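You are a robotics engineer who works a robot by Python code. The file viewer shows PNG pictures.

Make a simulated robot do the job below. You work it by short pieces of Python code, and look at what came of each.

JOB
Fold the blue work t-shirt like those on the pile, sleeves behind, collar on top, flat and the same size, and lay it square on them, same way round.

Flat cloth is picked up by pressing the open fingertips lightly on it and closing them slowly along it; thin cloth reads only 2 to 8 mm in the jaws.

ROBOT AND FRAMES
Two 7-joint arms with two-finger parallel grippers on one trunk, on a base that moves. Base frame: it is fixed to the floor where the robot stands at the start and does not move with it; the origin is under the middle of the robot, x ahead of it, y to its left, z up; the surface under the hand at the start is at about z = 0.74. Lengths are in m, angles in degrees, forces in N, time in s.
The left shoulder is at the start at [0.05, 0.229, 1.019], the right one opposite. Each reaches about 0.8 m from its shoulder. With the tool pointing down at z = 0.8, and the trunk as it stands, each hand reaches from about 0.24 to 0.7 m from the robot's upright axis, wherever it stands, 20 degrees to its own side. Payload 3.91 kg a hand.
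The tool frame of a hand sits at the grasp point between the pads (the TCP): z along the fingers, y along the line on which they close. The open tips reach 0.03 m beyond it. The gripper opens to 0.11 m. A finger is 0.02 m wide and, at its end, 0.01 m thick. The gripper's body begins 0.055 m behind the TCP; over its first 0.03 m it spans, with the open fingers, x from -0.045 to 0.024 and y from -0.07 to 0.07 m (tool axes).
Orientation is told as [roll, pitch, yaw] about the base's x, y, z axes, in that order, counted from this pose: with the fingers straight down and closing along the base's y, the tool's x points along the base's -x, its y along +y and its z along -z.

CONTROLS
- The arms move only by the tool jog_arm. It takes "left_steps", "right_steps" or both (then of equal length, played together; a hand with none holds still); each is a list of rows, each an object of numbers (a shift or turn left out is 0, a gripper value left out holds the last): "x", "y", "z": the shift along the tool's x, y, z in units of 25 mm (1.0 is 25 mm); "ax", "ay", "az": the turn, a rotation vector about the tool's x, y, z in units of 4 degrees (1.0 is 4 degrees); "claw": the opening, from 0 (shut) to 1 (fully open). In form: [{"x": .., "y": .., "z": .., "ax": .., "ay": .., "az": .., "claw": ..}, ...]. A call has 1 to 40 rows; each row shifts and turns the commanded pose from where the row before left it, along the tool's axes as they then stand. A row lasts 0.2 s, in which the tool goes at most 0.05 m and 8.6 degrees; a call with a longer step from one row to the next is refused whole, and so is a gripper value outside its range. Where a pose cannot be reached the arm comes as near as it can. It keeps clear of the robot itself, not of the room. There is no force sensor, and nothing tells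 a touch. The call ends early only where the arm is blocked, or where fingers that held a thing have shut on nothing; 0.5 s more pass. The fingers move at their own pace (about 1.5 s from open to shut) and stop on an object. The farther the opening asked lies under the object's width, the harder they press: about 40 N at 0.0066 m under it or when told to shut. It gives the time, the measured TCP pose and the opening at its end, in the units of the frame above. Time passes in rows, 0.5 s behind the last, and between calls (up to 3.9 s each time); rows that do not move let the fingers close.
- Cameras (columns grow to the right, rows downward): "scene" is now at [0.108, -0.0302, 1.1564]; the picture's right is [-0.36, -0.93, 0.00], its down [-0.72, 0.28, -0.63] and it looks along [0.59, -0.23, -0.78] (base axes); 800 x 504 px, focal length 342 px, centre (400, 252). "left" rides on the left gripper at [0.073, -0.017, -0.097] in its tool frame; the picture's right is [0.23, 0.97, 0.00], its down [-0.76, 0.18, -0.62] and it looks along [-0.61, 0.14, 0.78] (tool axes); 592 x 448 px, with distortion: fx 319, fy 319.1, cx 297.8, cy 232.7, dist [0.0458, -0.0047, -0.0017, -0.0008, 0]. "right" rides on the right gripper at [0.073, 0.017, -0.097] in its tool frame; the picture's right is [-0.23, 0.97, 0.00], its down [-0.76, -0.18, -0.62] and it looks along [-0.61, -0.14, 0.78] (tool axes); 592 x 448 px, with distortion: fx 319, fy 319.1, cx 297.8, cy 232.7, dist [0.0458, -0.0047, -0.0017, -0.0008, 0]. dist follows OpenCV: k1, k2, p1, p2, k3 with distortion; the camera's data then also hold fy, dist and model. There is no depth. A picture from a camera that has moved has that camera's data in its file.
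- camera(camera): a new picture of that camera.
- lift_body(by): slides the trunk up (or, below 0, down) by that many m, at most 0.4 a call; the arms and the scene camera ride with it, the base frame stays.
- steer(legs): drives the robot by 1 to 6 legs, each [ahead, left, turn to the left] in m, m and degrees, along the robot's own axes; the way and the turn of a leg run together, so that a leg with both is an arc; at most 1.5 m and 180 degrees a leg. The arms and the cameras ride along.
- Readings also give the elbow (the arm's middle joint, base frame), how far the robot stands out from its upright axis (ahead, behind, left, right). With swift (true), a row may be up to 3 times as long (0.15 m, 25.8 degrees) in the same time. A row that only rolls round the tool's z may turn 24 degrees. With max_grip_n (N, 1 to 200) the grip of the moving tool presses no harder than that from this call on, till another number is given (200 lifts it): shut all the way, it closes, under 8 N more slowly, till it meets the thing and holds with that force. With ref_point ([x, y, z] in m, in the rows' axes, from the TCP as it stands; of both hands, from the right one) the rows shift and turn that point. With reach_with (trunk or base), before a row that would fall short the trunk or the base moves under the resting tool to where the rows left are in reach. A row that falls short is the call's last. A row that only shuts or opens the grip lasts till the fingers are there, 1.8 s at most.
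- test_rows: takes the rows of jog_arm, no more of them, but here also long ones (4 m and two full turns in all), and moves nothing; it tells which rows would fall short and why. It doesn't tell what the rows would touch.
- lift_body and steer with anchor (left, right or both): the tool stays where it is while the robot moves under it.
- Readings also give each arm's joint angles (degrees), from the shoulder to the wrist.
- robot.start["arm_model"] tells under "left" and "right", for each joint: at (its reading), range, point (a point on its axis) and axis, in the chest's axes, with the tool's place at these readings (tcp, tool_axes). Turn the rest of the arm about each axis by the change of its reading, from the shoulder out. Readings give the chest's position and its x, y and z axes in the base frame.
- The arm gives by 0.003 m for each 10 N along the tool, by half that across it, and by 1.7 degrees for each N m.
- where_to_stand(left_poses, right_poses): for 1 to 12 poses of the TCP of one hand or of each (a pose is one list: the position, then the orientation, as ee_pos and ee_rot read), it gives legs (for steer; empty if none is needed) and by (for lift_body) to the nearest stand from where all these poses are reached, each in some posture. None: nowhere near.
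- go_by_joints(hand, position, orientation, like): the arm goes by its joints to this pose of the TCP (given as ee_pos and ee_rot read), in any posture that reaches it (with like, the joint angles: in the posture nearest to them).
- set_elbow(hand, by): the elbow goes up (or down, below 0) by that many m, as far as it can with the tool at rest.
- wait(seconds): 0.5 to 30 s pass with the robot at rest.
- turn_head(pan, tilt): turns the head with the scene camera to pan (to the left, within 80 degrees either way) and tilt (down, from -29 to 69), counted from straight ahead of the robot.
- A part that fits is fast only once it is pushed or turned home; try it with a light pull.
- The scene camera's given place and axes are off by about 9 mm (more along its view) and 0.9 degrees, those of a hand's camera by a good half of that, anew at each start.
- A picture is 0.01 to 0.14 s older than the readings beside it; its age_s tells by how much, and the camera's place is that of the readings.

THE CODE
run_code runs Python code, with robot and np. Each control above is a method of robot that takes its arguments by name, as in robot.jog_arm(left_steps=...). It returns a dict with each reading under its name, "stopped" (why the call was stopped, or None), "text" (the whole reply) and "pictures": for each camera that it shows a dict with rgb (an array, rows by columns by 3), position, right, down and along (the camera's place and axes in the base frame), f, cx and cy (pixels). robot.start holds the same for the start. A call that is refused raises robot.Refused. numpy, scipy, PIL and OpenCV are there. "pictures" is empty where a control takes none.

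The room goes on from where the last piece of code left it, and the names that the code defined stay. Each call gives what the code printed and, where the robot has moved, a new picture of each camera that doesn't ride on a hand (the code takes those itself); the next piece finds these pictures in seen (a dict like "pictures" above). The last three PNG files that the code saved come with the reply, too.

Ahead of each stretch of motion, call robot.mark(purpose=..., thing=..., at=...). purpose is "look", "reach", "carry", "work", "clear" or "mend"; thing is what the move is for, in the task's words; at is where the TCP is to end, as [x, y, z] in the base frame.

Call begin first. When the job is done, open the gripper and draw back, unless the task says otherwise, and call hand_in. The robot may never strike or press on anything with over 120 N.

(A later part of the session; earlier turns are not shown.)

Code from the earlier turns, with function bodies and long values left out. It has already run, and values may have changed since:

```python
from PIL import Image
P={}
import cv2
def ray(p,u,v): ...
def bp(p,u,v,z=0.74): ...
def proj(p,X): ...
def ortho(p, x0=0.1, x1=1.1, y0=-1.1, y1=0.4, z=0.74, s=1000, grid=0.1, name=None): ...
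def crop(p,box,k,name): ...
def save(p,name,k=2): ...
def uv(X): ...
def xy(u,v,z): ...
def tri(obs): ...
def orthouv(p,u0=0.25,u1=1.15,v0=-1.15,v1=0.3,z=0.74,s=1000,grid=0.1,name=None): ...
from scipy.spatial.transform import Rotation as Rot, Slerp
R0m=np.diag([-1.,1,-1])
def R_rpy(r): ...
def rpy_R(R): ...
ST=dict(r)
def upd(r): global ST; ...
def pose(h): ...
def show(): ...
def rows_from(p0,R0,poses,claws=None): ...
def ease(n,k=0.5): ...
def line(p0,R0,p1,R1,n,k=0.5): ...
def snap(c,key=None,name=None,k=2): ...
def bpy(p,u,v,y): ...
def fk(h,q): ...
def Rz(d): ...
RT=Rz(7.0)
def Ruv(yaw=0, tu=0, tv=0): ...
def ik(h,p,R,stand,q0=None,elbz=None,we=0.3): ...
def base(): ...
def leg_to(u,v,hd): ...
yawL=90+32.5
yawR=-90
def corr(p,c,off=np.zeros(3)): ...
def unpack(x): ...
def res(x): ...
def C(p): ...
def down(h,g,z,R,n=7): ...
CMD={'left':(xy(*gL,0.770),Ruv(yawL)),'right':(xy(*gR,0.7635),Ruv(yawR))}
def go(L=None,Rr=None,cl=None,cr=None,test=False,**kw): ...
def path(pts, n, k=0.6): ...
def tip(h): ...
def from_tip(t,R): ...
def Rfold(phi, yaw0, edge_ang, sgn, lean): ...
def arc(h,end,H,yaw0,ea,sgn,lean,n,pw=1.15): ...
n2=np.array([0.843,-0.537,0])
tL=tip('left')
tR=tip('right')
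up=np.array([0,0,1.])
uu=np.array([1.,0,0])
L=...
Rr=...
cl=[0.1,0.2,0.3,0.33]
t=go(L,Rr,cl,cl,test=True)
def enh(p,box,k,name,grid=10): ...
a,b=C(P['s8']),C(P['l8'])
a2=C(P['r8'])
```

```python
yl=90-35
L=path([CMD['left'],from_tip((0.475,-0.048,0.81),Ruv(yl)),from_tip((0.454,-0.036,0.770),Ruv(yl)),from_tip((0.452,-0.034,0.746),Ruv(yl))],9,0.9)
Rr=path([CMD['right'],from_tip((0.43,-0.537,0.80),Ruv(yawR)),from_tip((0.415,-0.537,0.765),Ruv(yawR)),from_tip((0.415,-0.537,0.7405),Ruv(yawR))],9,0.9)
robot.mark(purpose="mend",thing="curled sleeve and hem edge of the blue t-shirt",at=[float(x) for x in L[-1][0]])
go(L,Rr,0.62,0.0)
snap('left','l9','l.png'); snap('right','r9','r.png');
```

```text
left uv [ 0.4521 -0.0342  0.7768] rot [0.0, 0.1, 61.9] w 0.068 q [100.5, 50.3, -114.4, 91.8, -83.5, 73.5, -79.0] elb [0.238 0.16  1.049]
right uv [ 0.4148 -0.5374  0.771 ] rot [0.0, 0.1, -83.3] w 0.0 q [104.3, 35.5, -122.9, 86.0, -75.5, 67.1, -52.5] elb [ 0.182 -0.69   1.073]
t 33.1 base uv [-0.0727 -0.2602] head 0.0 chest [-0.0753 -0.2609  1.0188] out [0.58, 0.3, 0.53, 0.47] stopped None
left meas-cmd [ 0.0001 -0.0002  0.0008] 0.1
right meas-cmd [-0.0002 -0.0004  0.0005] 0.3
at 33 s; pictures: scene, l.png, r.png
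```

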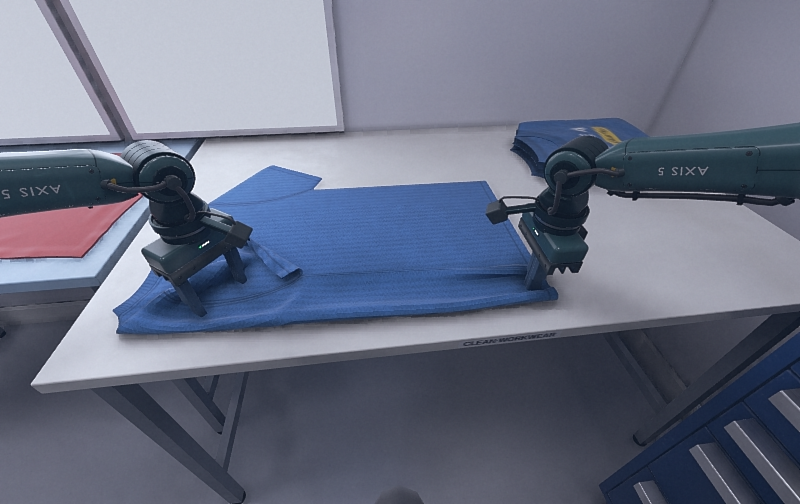

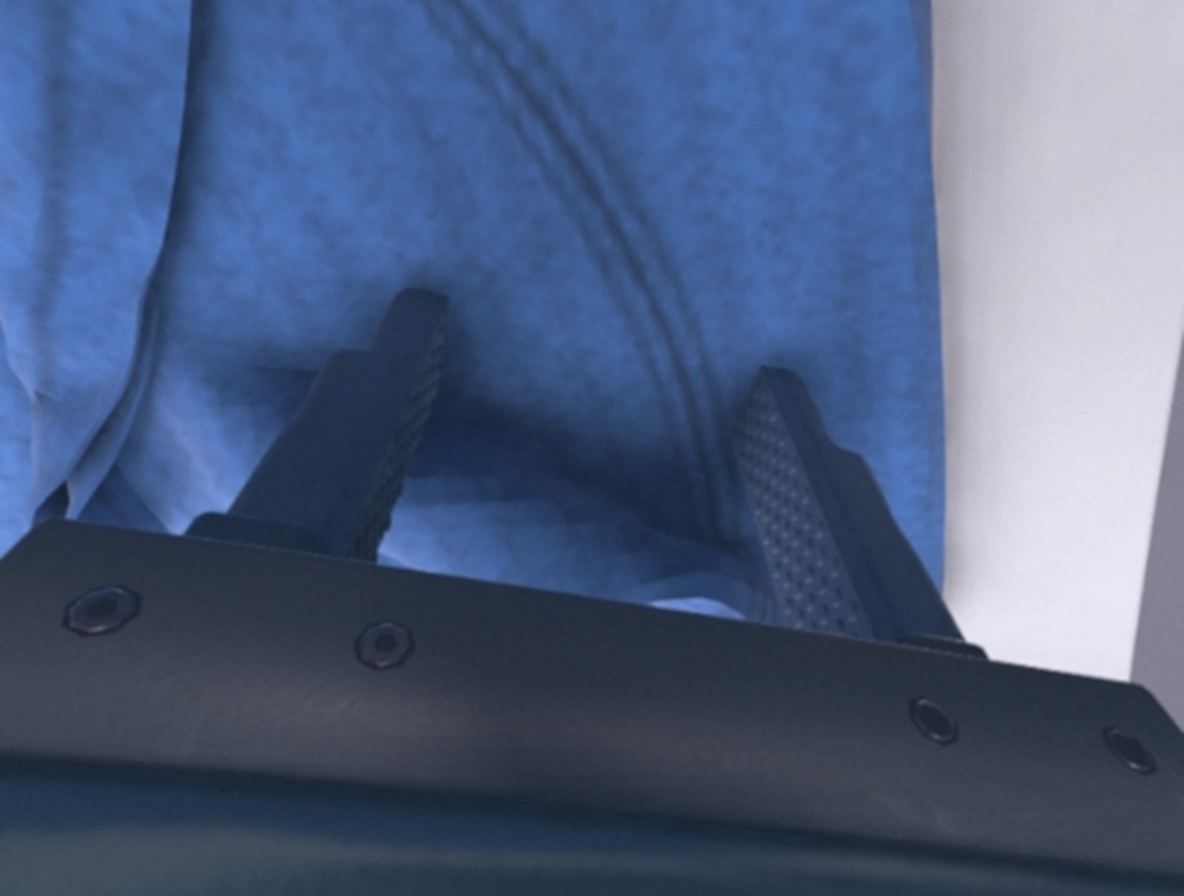

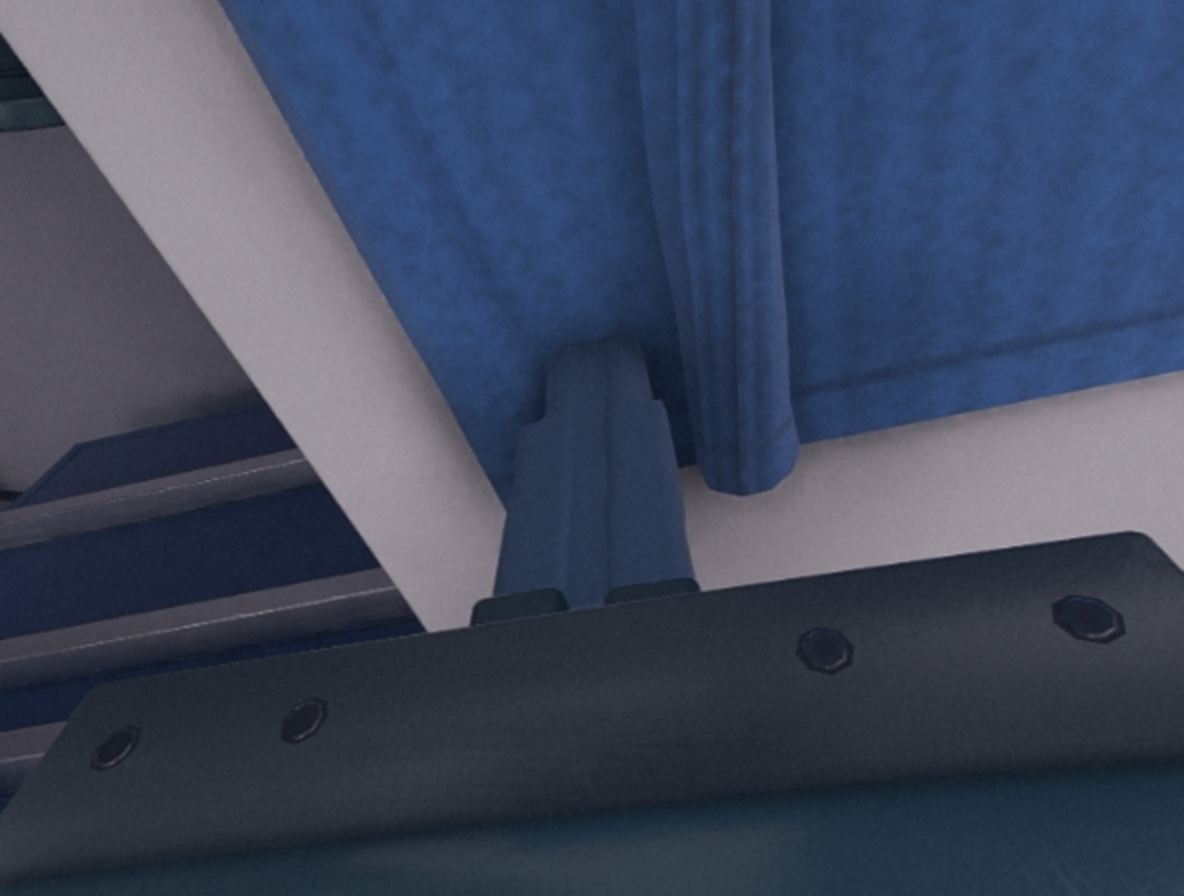

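```python
m=np.array([0.5,0.866,0]); t0=np.array([0.452,-0.034,0.7495]); t1=np.array([0.415,-0.537,0.7435])
L=path([CMD['left'],from_tip(t0+m*0.006,Ruv(yl)),from_tip(t0+m*0.05,Ruv(yl)),from_tip(t0+m*0.095,Ruv(yl)),from_tip(t0+m*0.108+up*0.03,Ruv(yl)),from_tip((0.52,-0.03,0.85),Ruv(yl))],16,0.7)
Rr=path([CMD['right'],from_tip(t1+uu*0.005,Ruv(yawR)),from_tip(t1+uu*0.04,Ruv(yawR)),from_tip(t1+uu*0.07,Ruv(yawR)),from_tip(t1+uu*0.083+up*0.03,Ruv(yawR)),from_tip((0.52,-0.537,0.85),Ruv(yawR))],16,0.7)
robot.mark(purpose="mend",thing="curled sleeve and hem edge of the blue t-shirt",at=[float(x) for x in L[-1][0]])
go(L,Rr)
snap('left','l10','l.png'); snap('right','r10'); p=snap('scene','s10'); crop(p,(100,150,580,350),3,'c.png'); orthouv(C(p),0.25,1.0,-0.7,0.25,z=0.742,s=1500,grid=0.05,name='o.png');
```

```text
left uv [ 0.52   -0.0306  0.8798] rot [0.1, 0.2, 61.9] w 0.068 q [106.4, 41.3, -108.8, 70.7, -75.7, 86.9, -91.2] elb [0.261 0.121 1.082]
right uv [ 0.5206 -0.5376  0.8799] rot [0.0, 0.0, -83.2] w 0.0 q [104.8, 17.9, -115.9, 46.0, -65.1, 85.2, -72.9] elb [ 0.229 -0.607  1.087]
t 36.7 base uv [-0.0727 -0.2601] head 0.0 chest [-0.0748 -0.2608  1.0185] out [0.68, 0.3, 0.49, 0.38] stopped None
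left meas-cmd [ 0.     -0.0006 -0.0002] 0.2
right meas-cmd [ 0.0006 -0.0006 -0.0001] 0.2
at 37 s; pictures: scene, l.png, c.png, o.png
```

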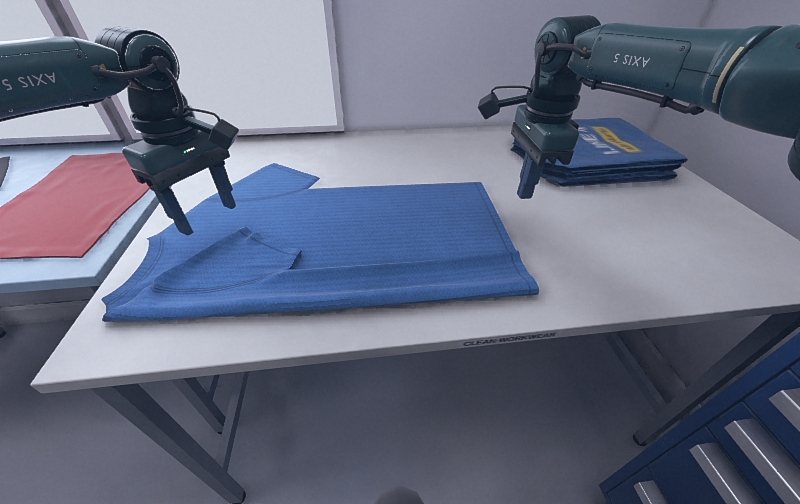

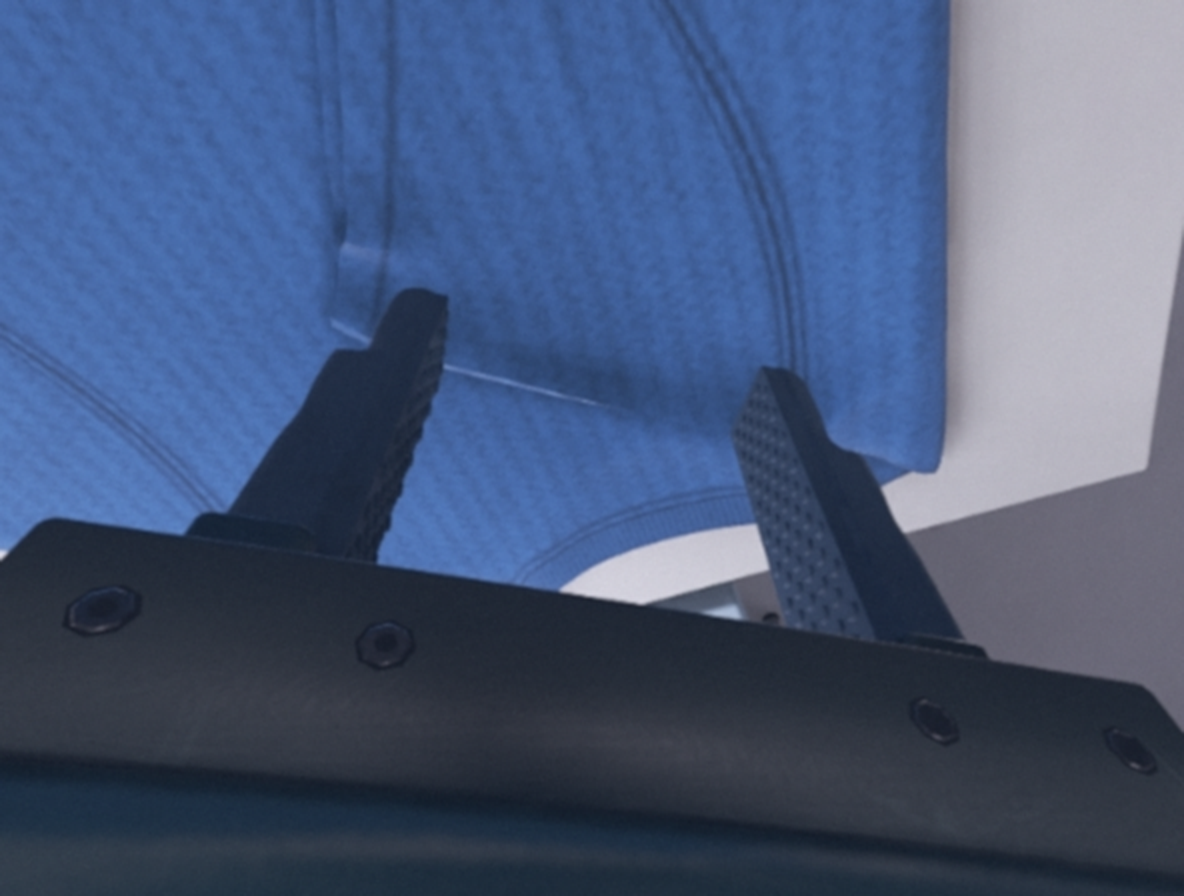

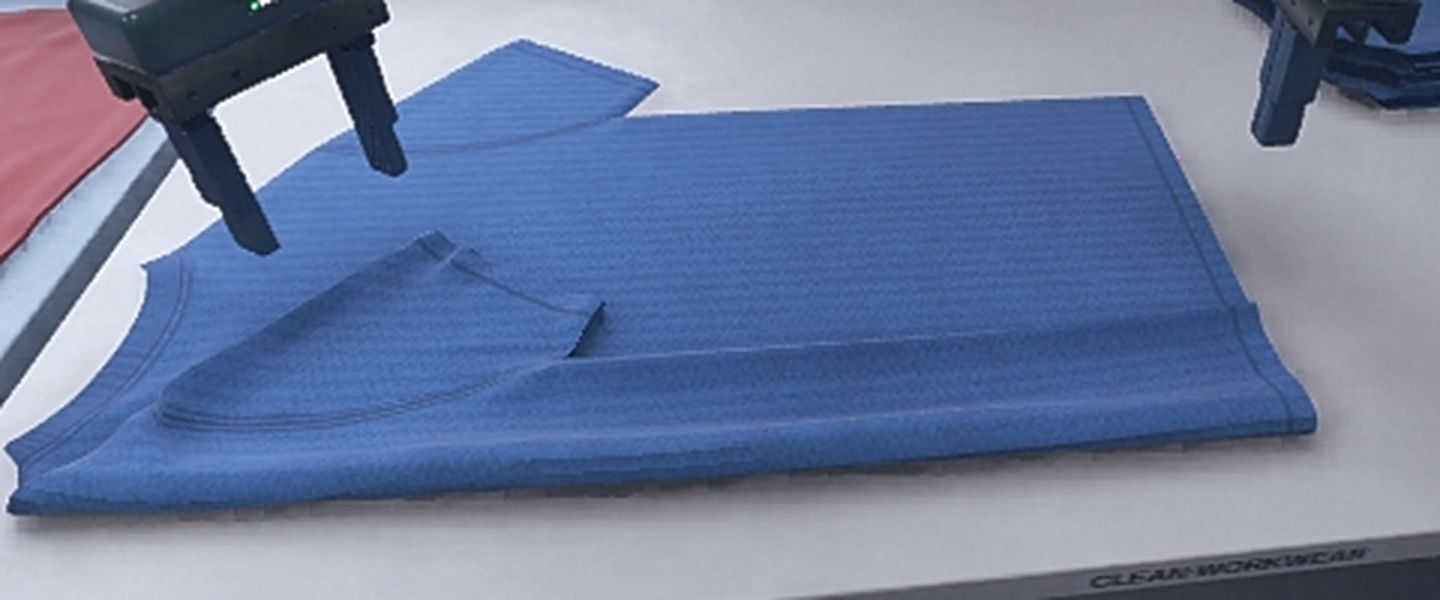

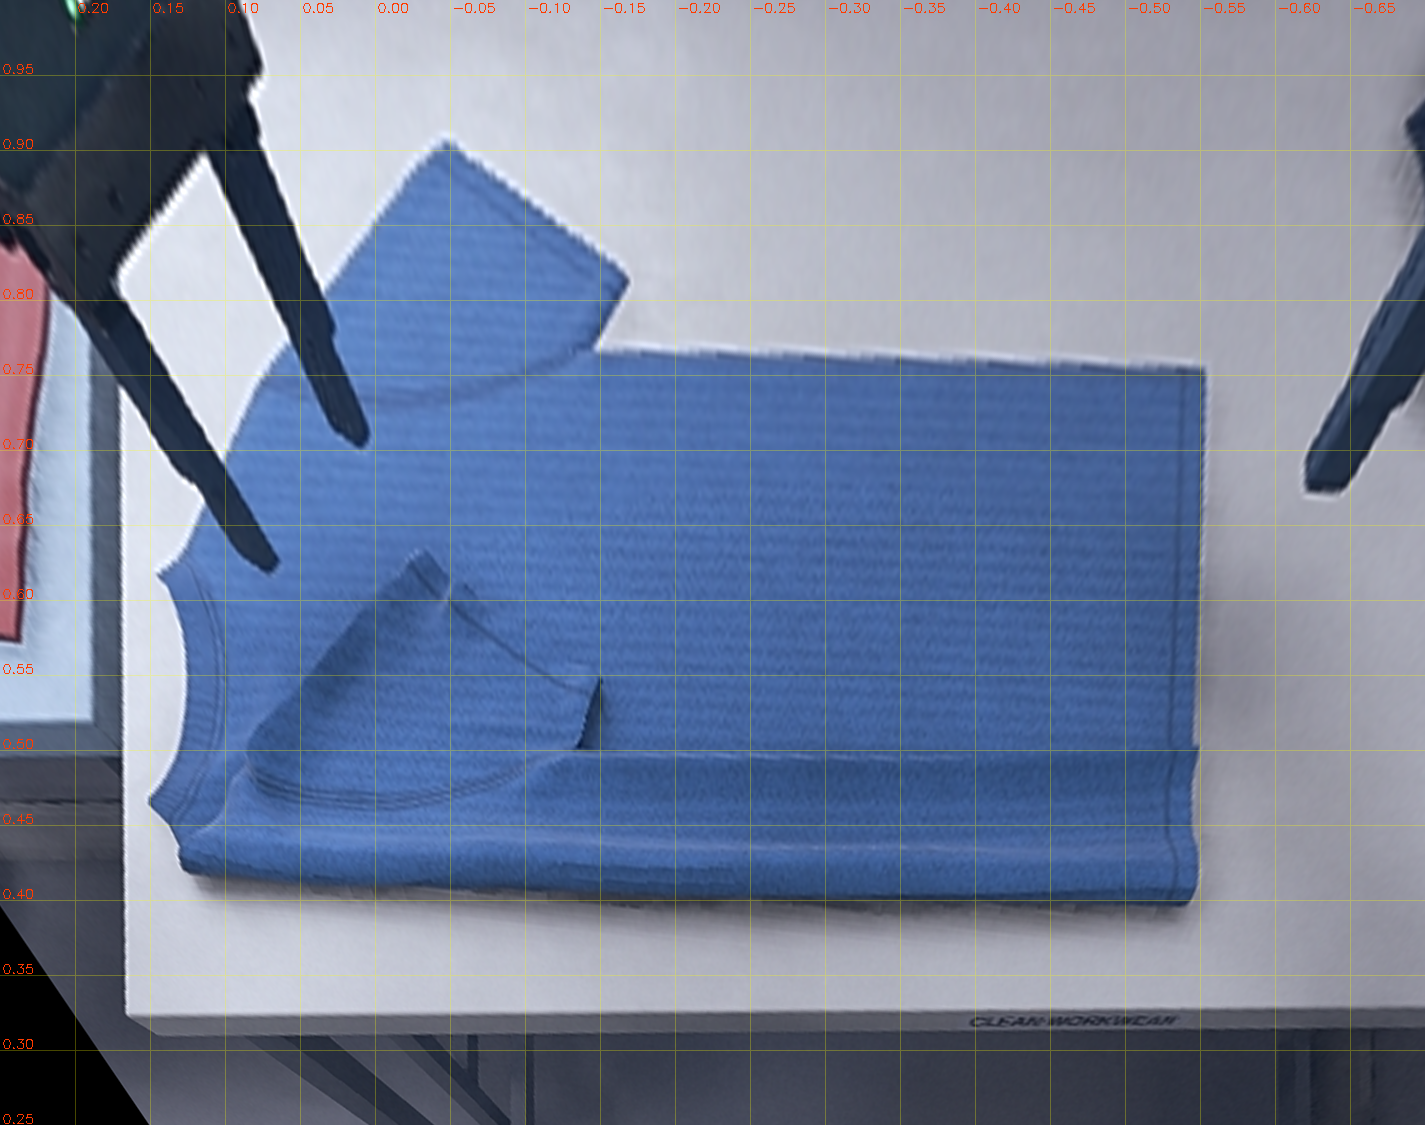

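```python
def chk(h,poses,stand,q0=None,verbose=True,elbz=None):
    q=q0 if q0 is not None else ST[h+'_joint angles']; worst=0
    for p,R in poses:
        q,e,ea,el=ik(h,p,R,stand,q0=np.array(q,float),elbz=elbz); worst=max(worst,e+ea*0.002)
        if verbose: print(h,uv(p).round(3),q.round(0),round(e,4),round(ea,1),el.round(2))
    return worst,q
for stand in [(0.22,-0.28,-7,1.019),(0.22,-0.28,-7,1.10),(0.21,-0.36,-14,1.10)]:
    print(stand)
    chk('left',[from_tip((0.881,-0.068,0.743),Rfold(0,52.5,-37.5,-1,0)),from_tip((0.70,-0.068,0.9),Rfold(90,52.5,-37.5,-1,10)),from_tip((0.535,-0.068,0.765),Rfold(180,52.5,-37.5,-1,20))],stand)
    chk('right',[from_tip((0.749,-0.525,0.737),Ruv(-90)),from_tip((0.64,-0.525,0.76),Rfold(180,-90,0,-1,40))],stand)
```

```text
(0.22, -0.28, -7, 1.019)
left [ 0.881 -0.068  0.773] [  91.   25. -108.   40.  -76.   79. -107.] 0.0 0.0 [0.6  0.02 1.02]
left [ 0.695 -0.086  0.923] [ 120.   34. -118.  107.  -90.  106.  -22.] 0.0 0.0 [0.55 0.07 1.15]
left [ 0.527 -0.074  0.793] [ 129.   39. -146.  143. -102.   66.   50.] 0.022 5.7 [0.52 0.1  1.16]
right [ 0.749 -0.525  0.767] [ 101.   26. -121.   74.  -73.   68.  -55.] 0.0 0.0 [ 0.51 -0.67  1.06]
right [ 0.621 -0.525  0.783] [  93.   59. -115.  135. -147.   65.   -4.] 0.0 0.0 [ 0.39 -0.79  1.02]
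(0.22, -0.28, -7, 1.1)
left [ 0.881 -0.068  0.773] [  81.   20. -108.   30.  -75.   72. -111.] 0.0 0.0 [ 0.6  -0.01  1.05]
left [ 0.695 -0.086  0.923] [ 116.   30. -128.  108.  -94.   95.  -16.] 0.0 0.0 [0.57 0.05 1.21]
left [ 0.527 -0.074  0.793] [ 107.   42. -146.  143. -131.   72.   64.] 0.0037 0.7 [0.55 0.11 1.15]
right [ 0.749 -0.525  0.767] [  92.   23. -123.   68.  -75.   61.  -56.] 0.0 0.0 [ 0.52 -0.66  1.1 ]
right [ 0.621 -0.525  0.783] [  74.   56. -111.  127. -162.   62.   -1.] 0.0 0.0 [ 0.39 -0.78  1.04]
(0.21, -0.36, -14, 1.1)
left [ 0.881 -0.068  0.773] [  82.   40. -109.   39.  -74.   70. -116.] 0.0 0.0 [ 0.6  -0.03  1.06]
left [ 0.695 -0.086  0.923] [ 112.   59. -123.  117. -109.  104.  -25.] 0.0 0.0 [0.54 0.06 1.16]
left [ 0.527 -0.074  0.793] [ 107.   90. -146.  143. -139.   77.   26.] 0.0165 2.9 [0.4  0.15 1.09]
right [ 0.749 -0.525  0.767] [  87.    1. -120.   51.  -72.   66.  -58.] 0.0 0.0 [ 0.51 -0.66  1.08]
right [ 0.621 -0.525  0.783] [  97.   20. -133.  118. -154.   60.   26.] 0.0 0.0 [ 0.47 -0.75  1.12]
at 37 s; pictures: none, as the robot has not moved
```

```python
def resync():
    for h in('left','right'): CMD[h]=pose(h)
robot.mark(purpose="reach",thing="far sleeve and hem of the blue t-shirt",at=[float(x) for x in xy(0.875,-0.075,0.773)])
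r=upd(robot.lift_body(by=0.08)); show()
lg=leg_to(0.21,-0.275,-7.0); lg[2]=0.0; print(lg)
r=upd(robot.steer(legs=[lg])); show(); print(r['text'][:300]); resync()
snap('left','l11','l.png'); snap('right','r11','r.png'); p=snap('scene','s11'); orthouv(C(p),0.35,1.1,-1.12,0.25,z=0.739,s=1150,grid=0.05,name='o.png');
```

```text
left uv [ 0.5206 -0.0303  0.9582] rot [0.1, 0.2, 61.9] w 0.068 q [107.4, 40.9, -111.0, 70.6, -74.3, 85.8, -91.5] elb [0.26  0.119 1.165]
right uv [ 0.5206 -0.538   0.9591] rot [-0.1, 0.0, -83.2] w 0.0 q [105.0, 17.8, -116.6, 46.0, -64.6, 84.9, -73.0] elb [ 0.229 -0.606  1.168]
t 38.3 base uv [-0.0727 -0.2601] head 0.0 chest [-0.0746 -0.2606  1.0988] out [0.68, 0.3, 0.49, 0.38] stopped None
[0.28244876128109314, 0.019642370413717386, 0.0]
left uv [ 0.7964 -0.0415  0.9591] rot [0.0, 0.2, 62.2] w 0.068 q [107.5, 40.9, -111.0, 70.5, -74.3, 85.8, -91.5] elb [0.535 0.108 1.166]
right uv [ 0.7992 -0.5487  0.9599] rot [0.0, 0.0, -82.9] w 0.0 q [105.0, 17.8, -116.6, 45.9, -64.5, 85.0, -73.1] elb [ 0.507 -0.62   1.168]
t 44.7 base uv [ 0.2036 -0.2745] head 0.4 chest [ 0.2023 -0.2748  1.0985] out [0.68, 0.3, 0.49, 0.38] stopped stopped in leg 1: the robot was blocked (the scanner: something stands in the base's way); the commanded pose is now the measured one
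clock: 44.7
left_ee_pos: [0.7955, 0.0559, 0.9591]
left_ee_rot: [0.0, 0.2, 62.2]
left_gripper_width: 0.068
left_joint angles: [107.5, 40.9, -111.0, 70.5, -74.3, 85.8, -91.5]
left_elbow: [0.5182, 0.172, 1.166]
right_ee_pos: [0.8601, -0.4472, 0.9599]
right_ee_rot: [0.0, 0.0, -82.9]
right_gripper_width:
at 45 s; pictures: scene, l.png, r.png, o.png
```

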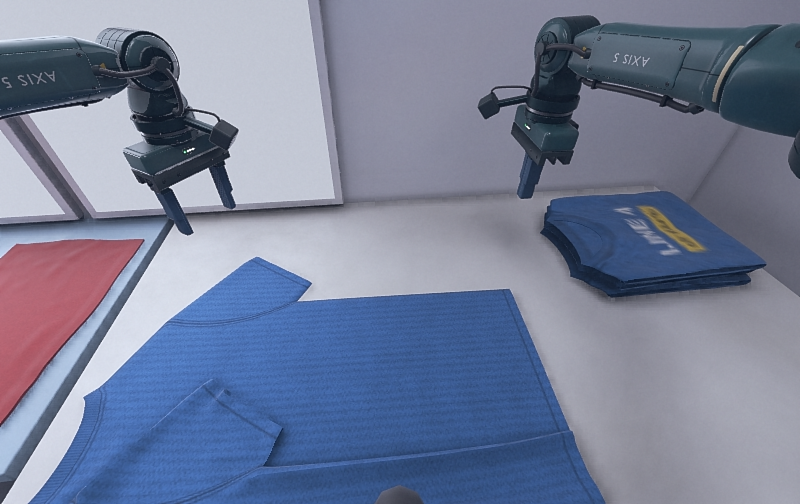

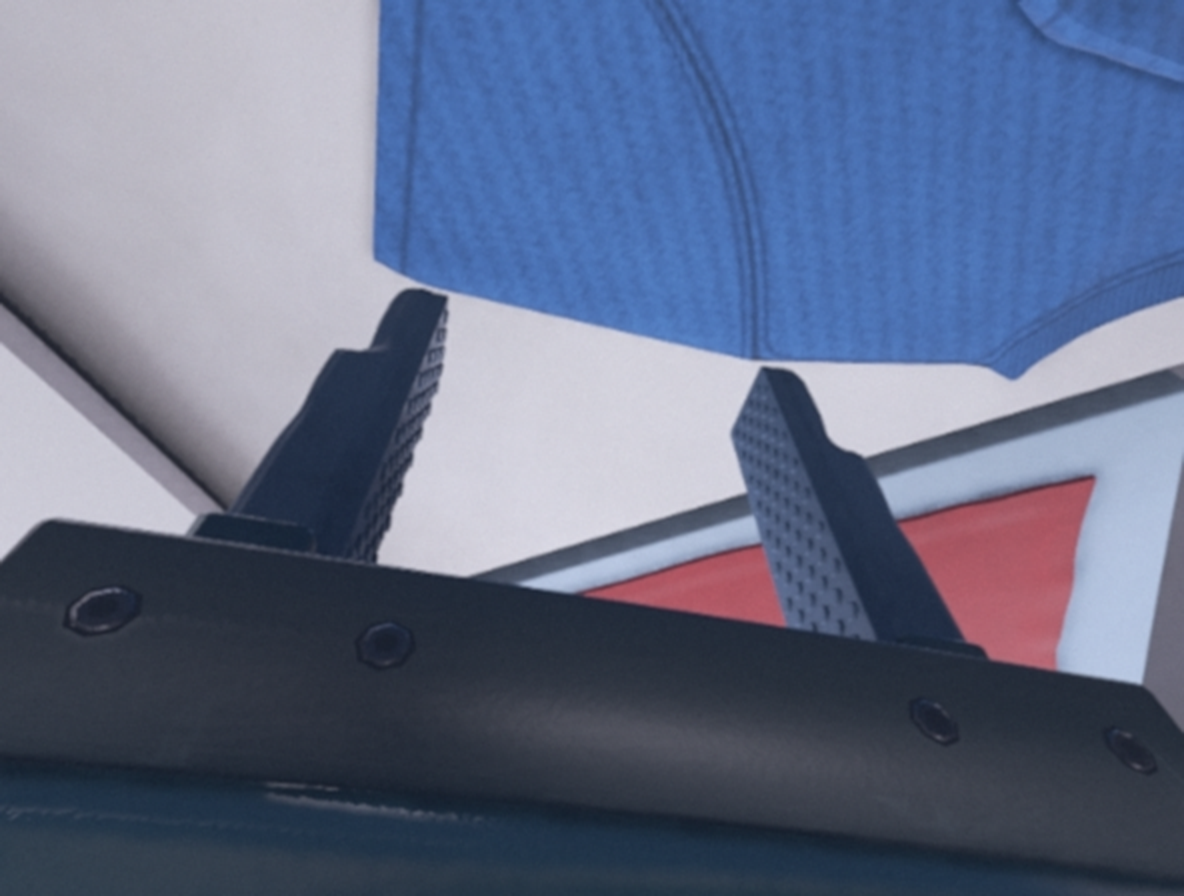

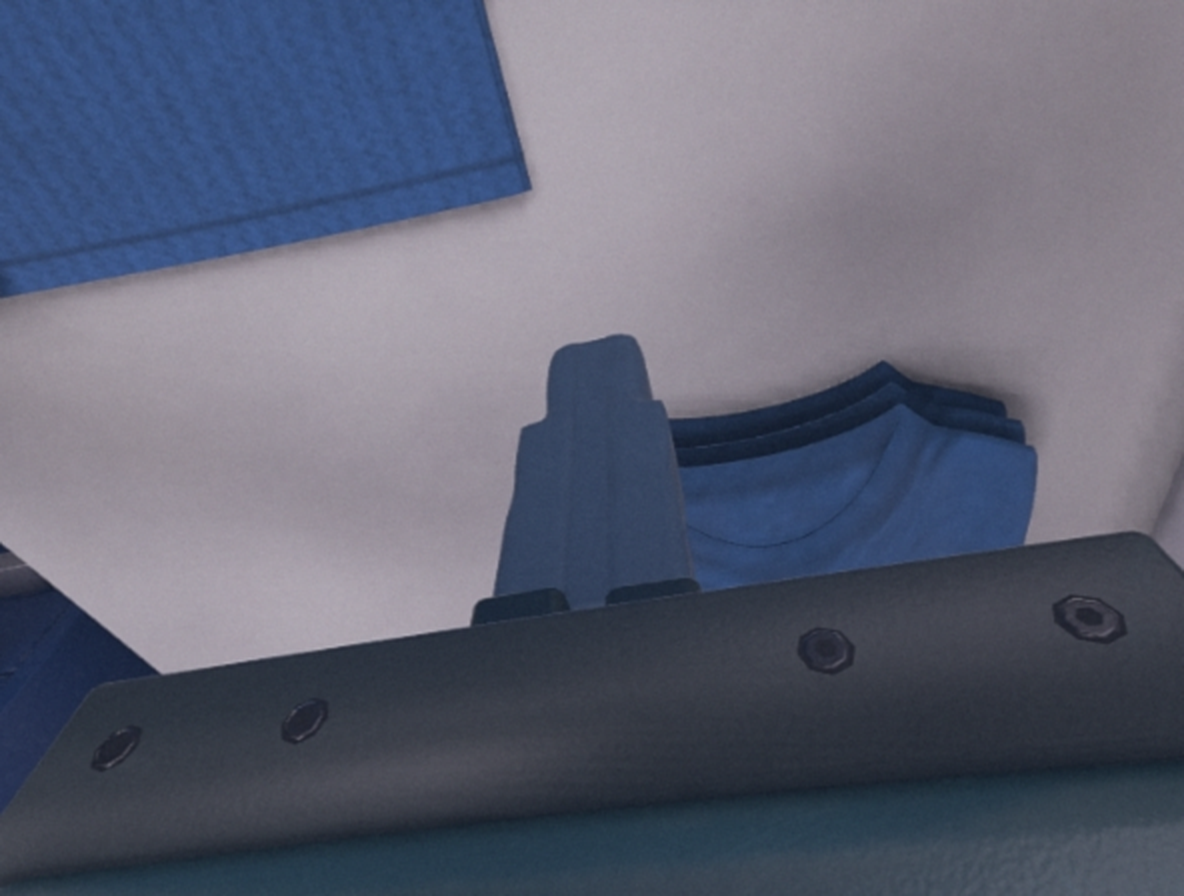

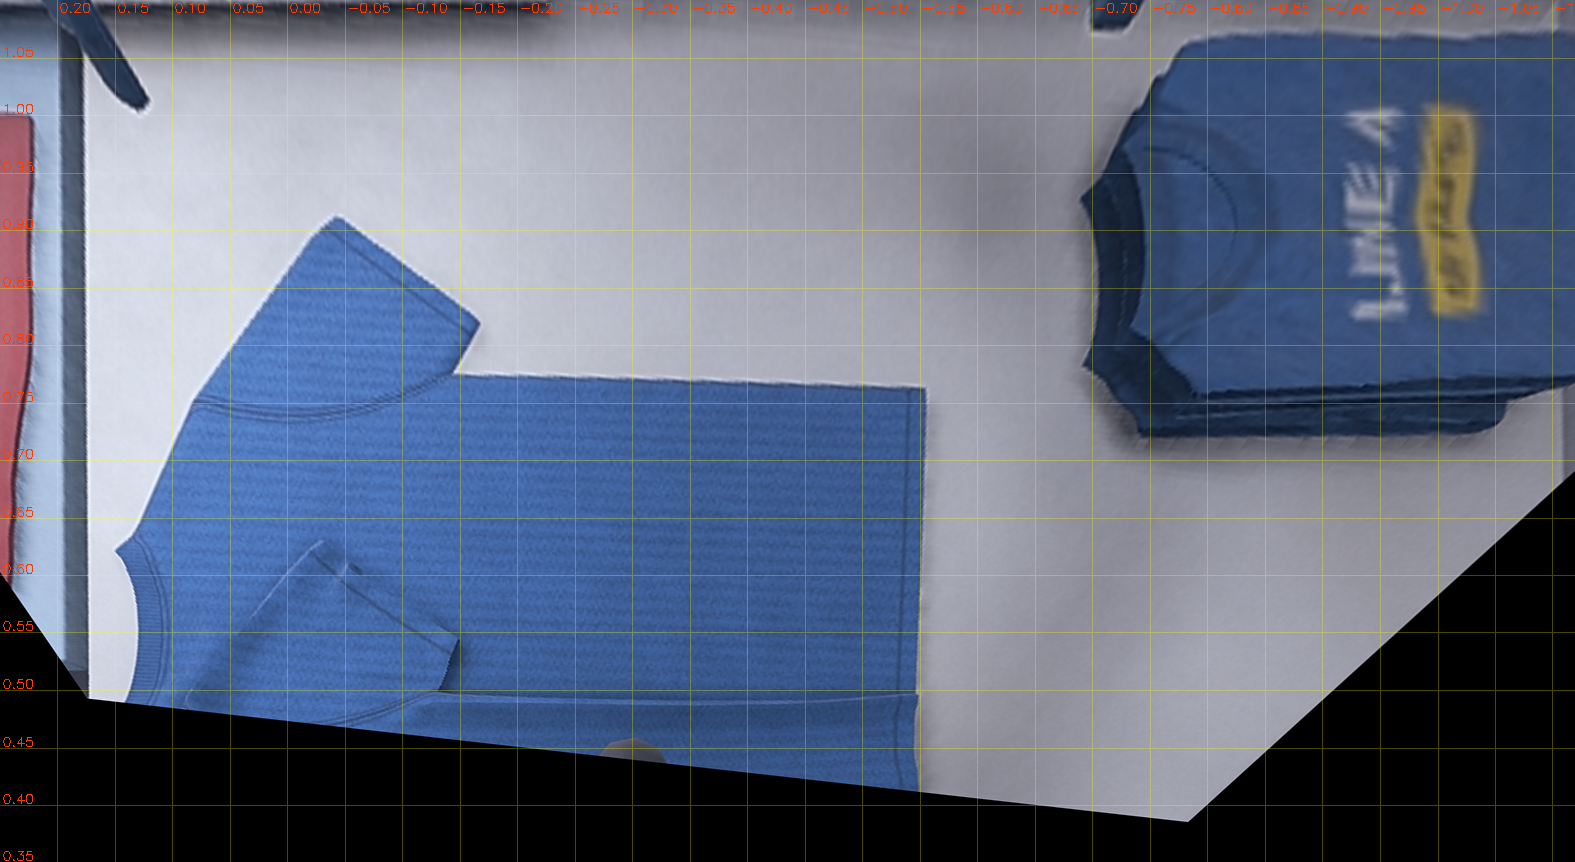

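```python
enh(P['s11'],(530,175,780,310),6,'c.png')
a=orthouv(C(P['l11']),0.72,0.94,-0.2,0.04,z=0.74,s=3000,grid=0.02); b=orthouv(C(P['r11']),0.62,0.84,-0.62,-0.38,z=0.738,s=3000,grid=0.02)
Image.fromarray(np.hstack([a,b])).save('o2.png')
a=orthouv(C(P['s11']),0.66,1.08,-1.12,-0.62,z=0.783,s=1550,grid=0.05); b=orthouv(C(P['s2']),0.66,1.08,-1.12,-0.62,z=0.783,s=1550,grid=0.05)
Image.fromarray(np.hstack([a,b])).save('o.png')
```

```text
at 45 s; pictures: c.png, o2.png, o.png
```

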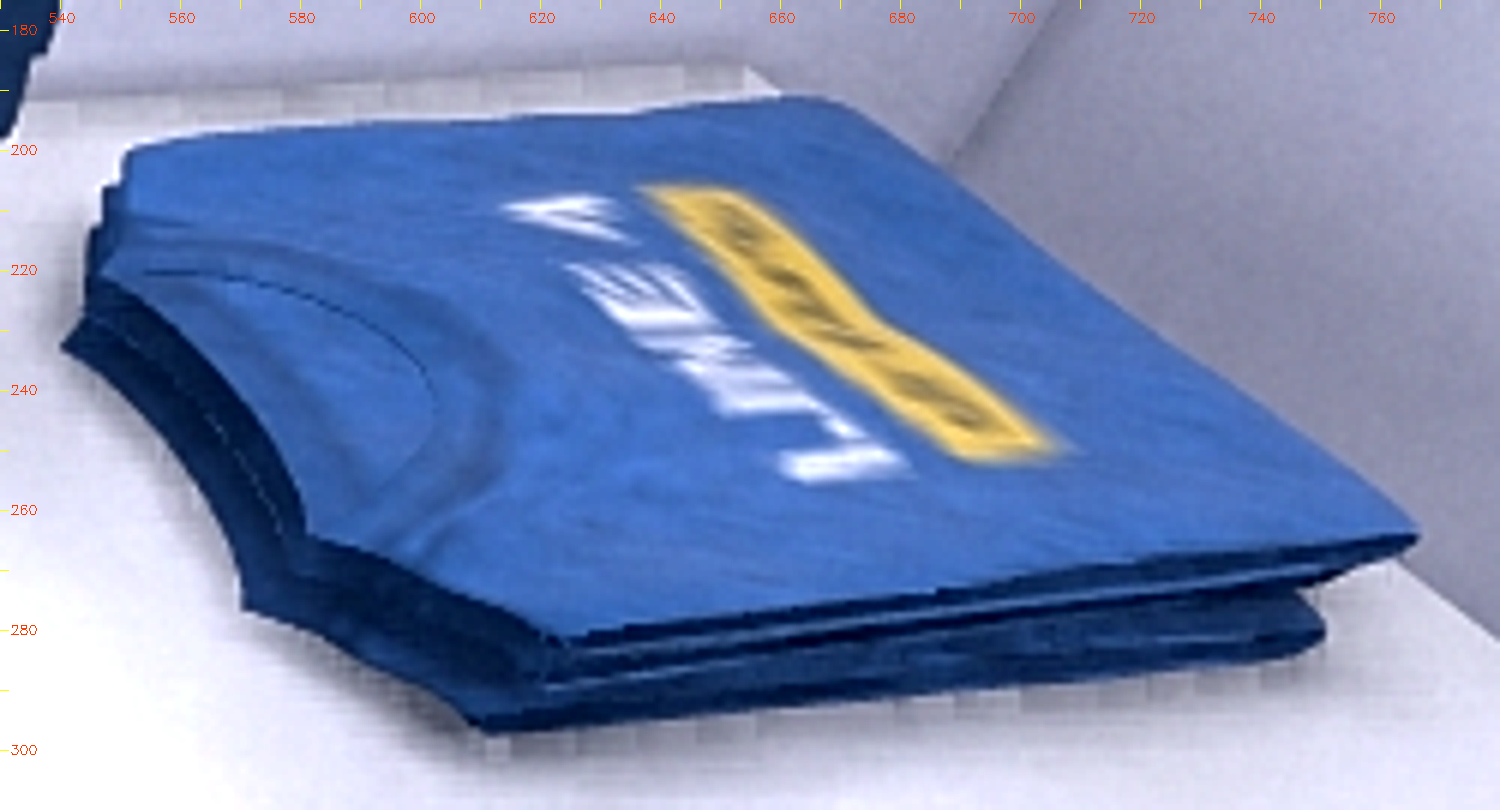

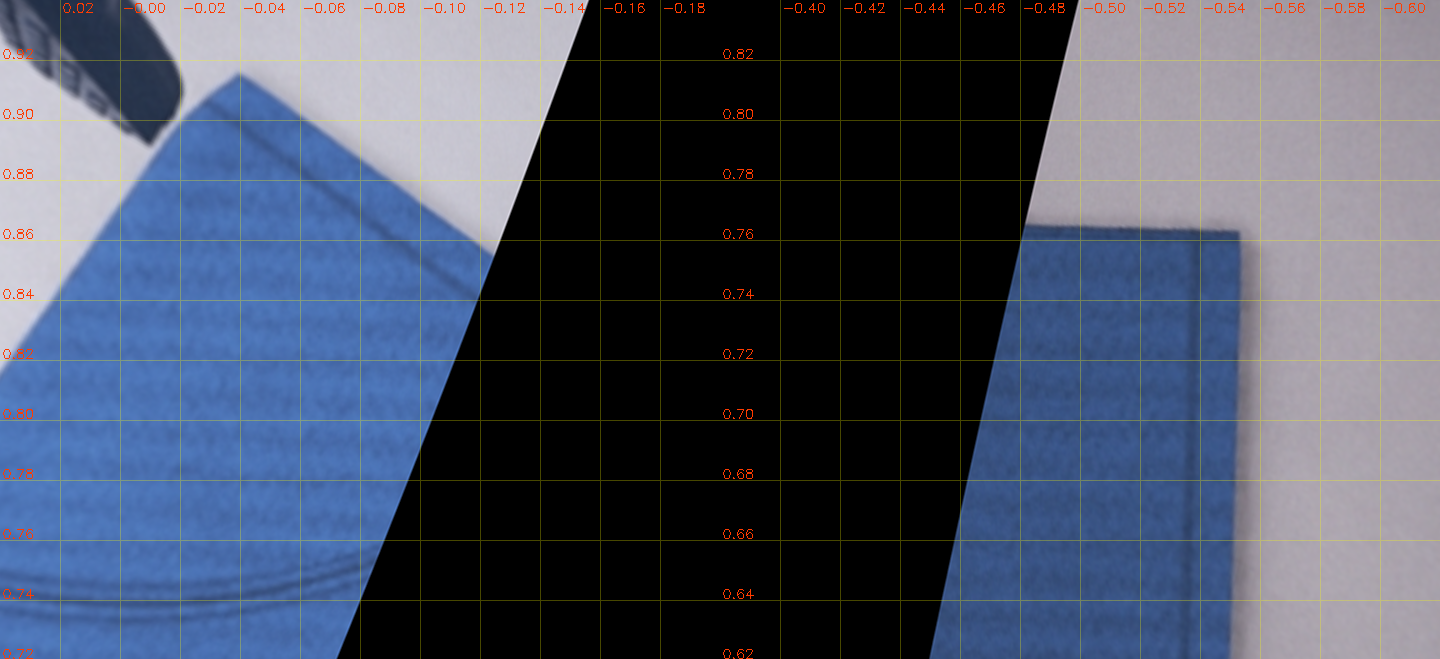

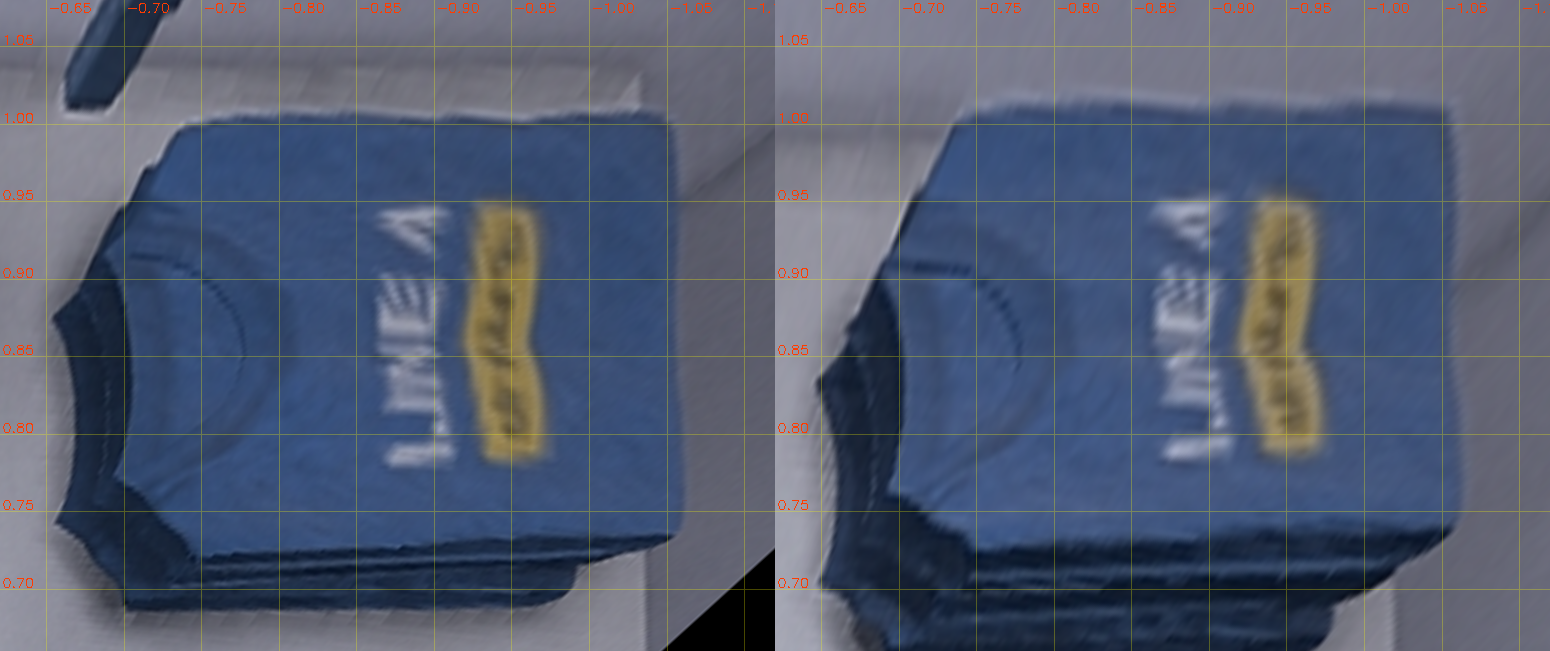

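```python
yawL=55; yawR=-92; eaL=-35
eL=Rz(eaL)@np.array([0,1,0.]); nLf=Rz(eaL)@np.array([1,0,0.])
RL0=RT@Rot.from_rotvec(nLf*np.radians(6)).as_matrix()@Rz(yawL)@R0m
print(RT.T@RL0[:,2],RT.T@RL0[:,1])
gL=np.array([0.890,-0.077])-nLf[:2]*0.015; gR=np.array([0.7635-0.015,-0.524])
L=path([CMD['left'],from_tip((gL[0]-0.015,gL[1]+0.006,0.83),RL0),from_tip((*gL,0.775),RL0),from_tip((*gL,0.742),RL0)],12,1.0)
Rr=path([CMD['right'],from_tip((gR[0]+0.01,gR[1]-0.005,0.83),Ruv(yawR)),from_tip((*gR,0.77),Ruv(yawR)),from_tip((*gR,0.7355),Ruv(yawR))],12,1.0)
t=go(L,Rr,0.24,0.24,test=True)
if 'every row' in t['text']:
    robot.mark(purpose="reach",thing="far sleeve and hem of the blue t-shirt",at=[float(x) for x in L[-1][0]])
    go(L,Rr,0.24,0.24)
    snap('left','l12','l.png'); snap('right','r12','r.png')
```

```text
[ 0.05995506  0.0856247  -0.9945219 ] [-8.19152044e-01  5.73576436e-01  6.09593607e-18]
every row is in reach
left uv [ 0.876  -0.0708  0.7751] rot [-0.1, -6.3, 61.9] w 0.0232 q [81.5, 15.4, -111.0, 26.5, -78.8, 70.5, -106.5] elb [ 0.583 -0.024  1.048]
right uv [ 0.7483 -0.5237  0.7678] rot [0.2, 0.0, -84.8] w 0.0259 q [90.7, 21.7, -122.6, 62.6, -73.2, 61.8, -58.3] elb [ 0.507 -0.64   1.093]
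t 47.6 base uv [ 0.2036 -0.2745] head 0.4 chest [ 0.2013 -0.2748  1.1001] out [0.7, 0.3, 0.36, 0.4] stopped None
left meas-cmd [0.0001 0.0002 0.0033] 0.3
right meas-cmd [-0.0002  0.0003  0.0023] 0.3
at 48 s; pictures: scene, l.png, r.png
```

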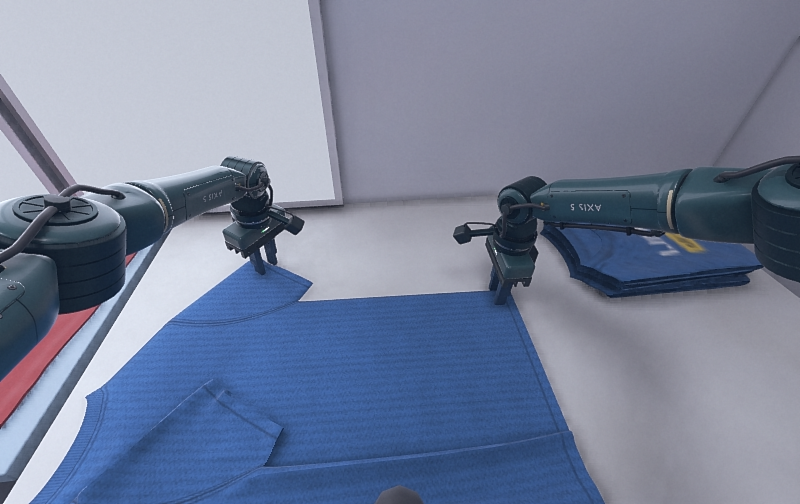

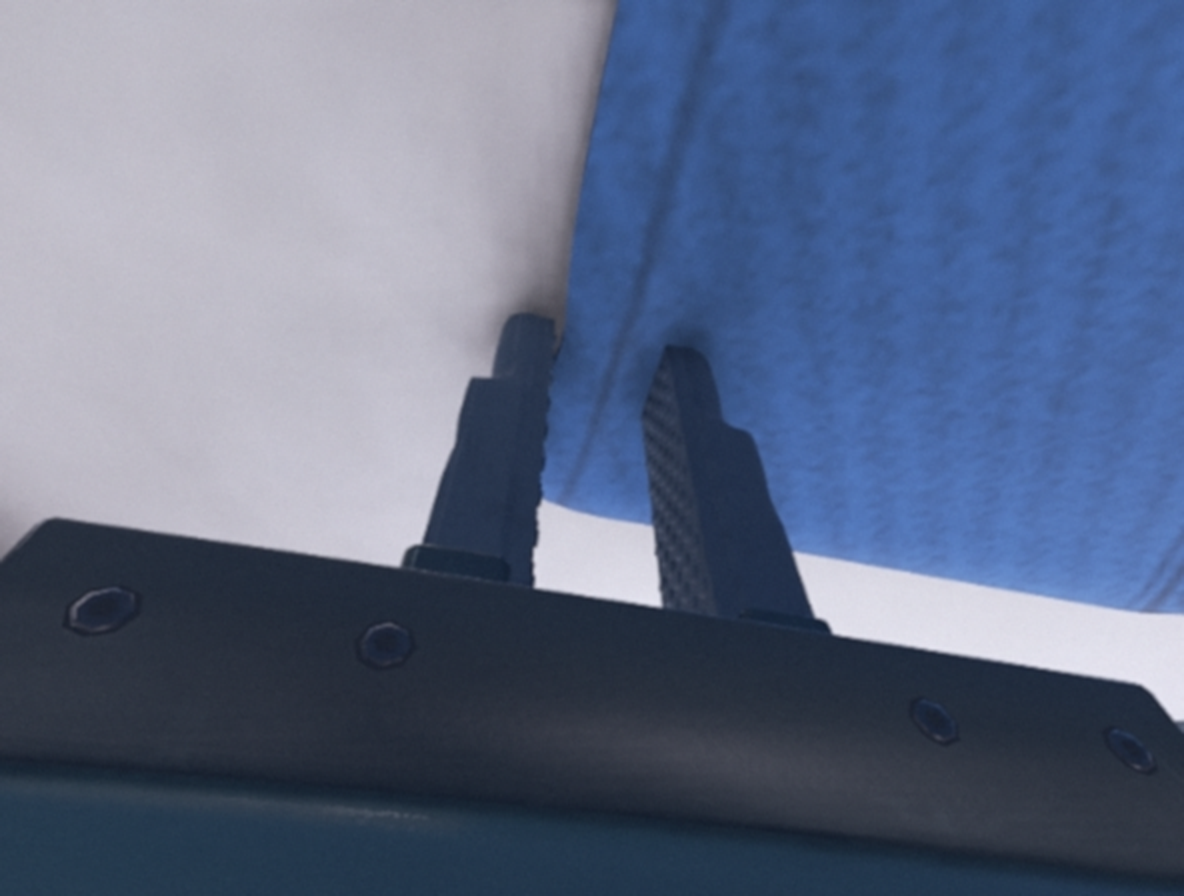

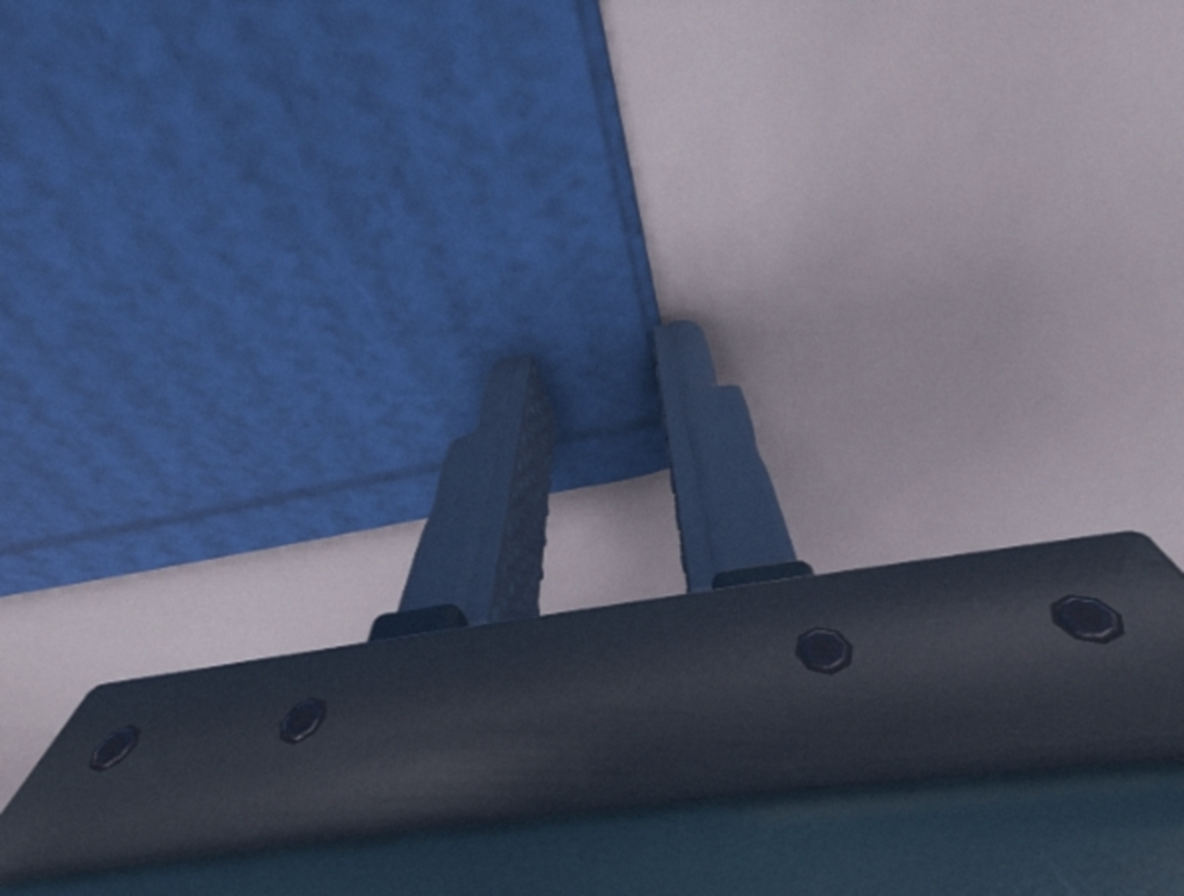

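```python
cl=[0.17,0.135,0.10,0.06,0.0,0.0]; cr=[0.195,0.155,0.115,0.07,0.0,0.0]
go([CMD['left']]*6,[CMD['right']]*6,cl,cr)
snap('left','l13','l.png'); snap('right','r13','r.png'); p=snap('scene','s13'); orthouv(C(p),0.4,1.0,-0.7,0.25,z=0.739,s=1500,grid=0.05,name='o.png');
```

```text
left uv [ 0.8763 -0.0706  0.7751] rot [0.0, -5.7, 61.8] w 0.0024 q [81.2, 14.7, -110.6, 24.8, -78.3, 71.0, -107.9] elb [ 0.583 -0.027  1.046]
right uv [ 0.7483 -0.5232  0.768 ] rot [0.3, 0.1, -85.1] w 0.0024 q [90.7, 21.7, -122.6, 62.6, -73.2, 61.8, -57.9] elb [ 0.507 -0.64   1.093]
t 50.2 base uv [ 0.2036 -0.2745] head 0.4 chest [ 0.2012 -0.2749  1.1001] out [0.7, 0.3, 0.35, 0.4] stopped None
left meas-cmd [0.0004 0.0003 0.0033] 0.4
right meas-cmd [-0.0002  0.0008  0.0025] 0.3
at 50 s; pictures: scene, l.png, r.png, o.png
```

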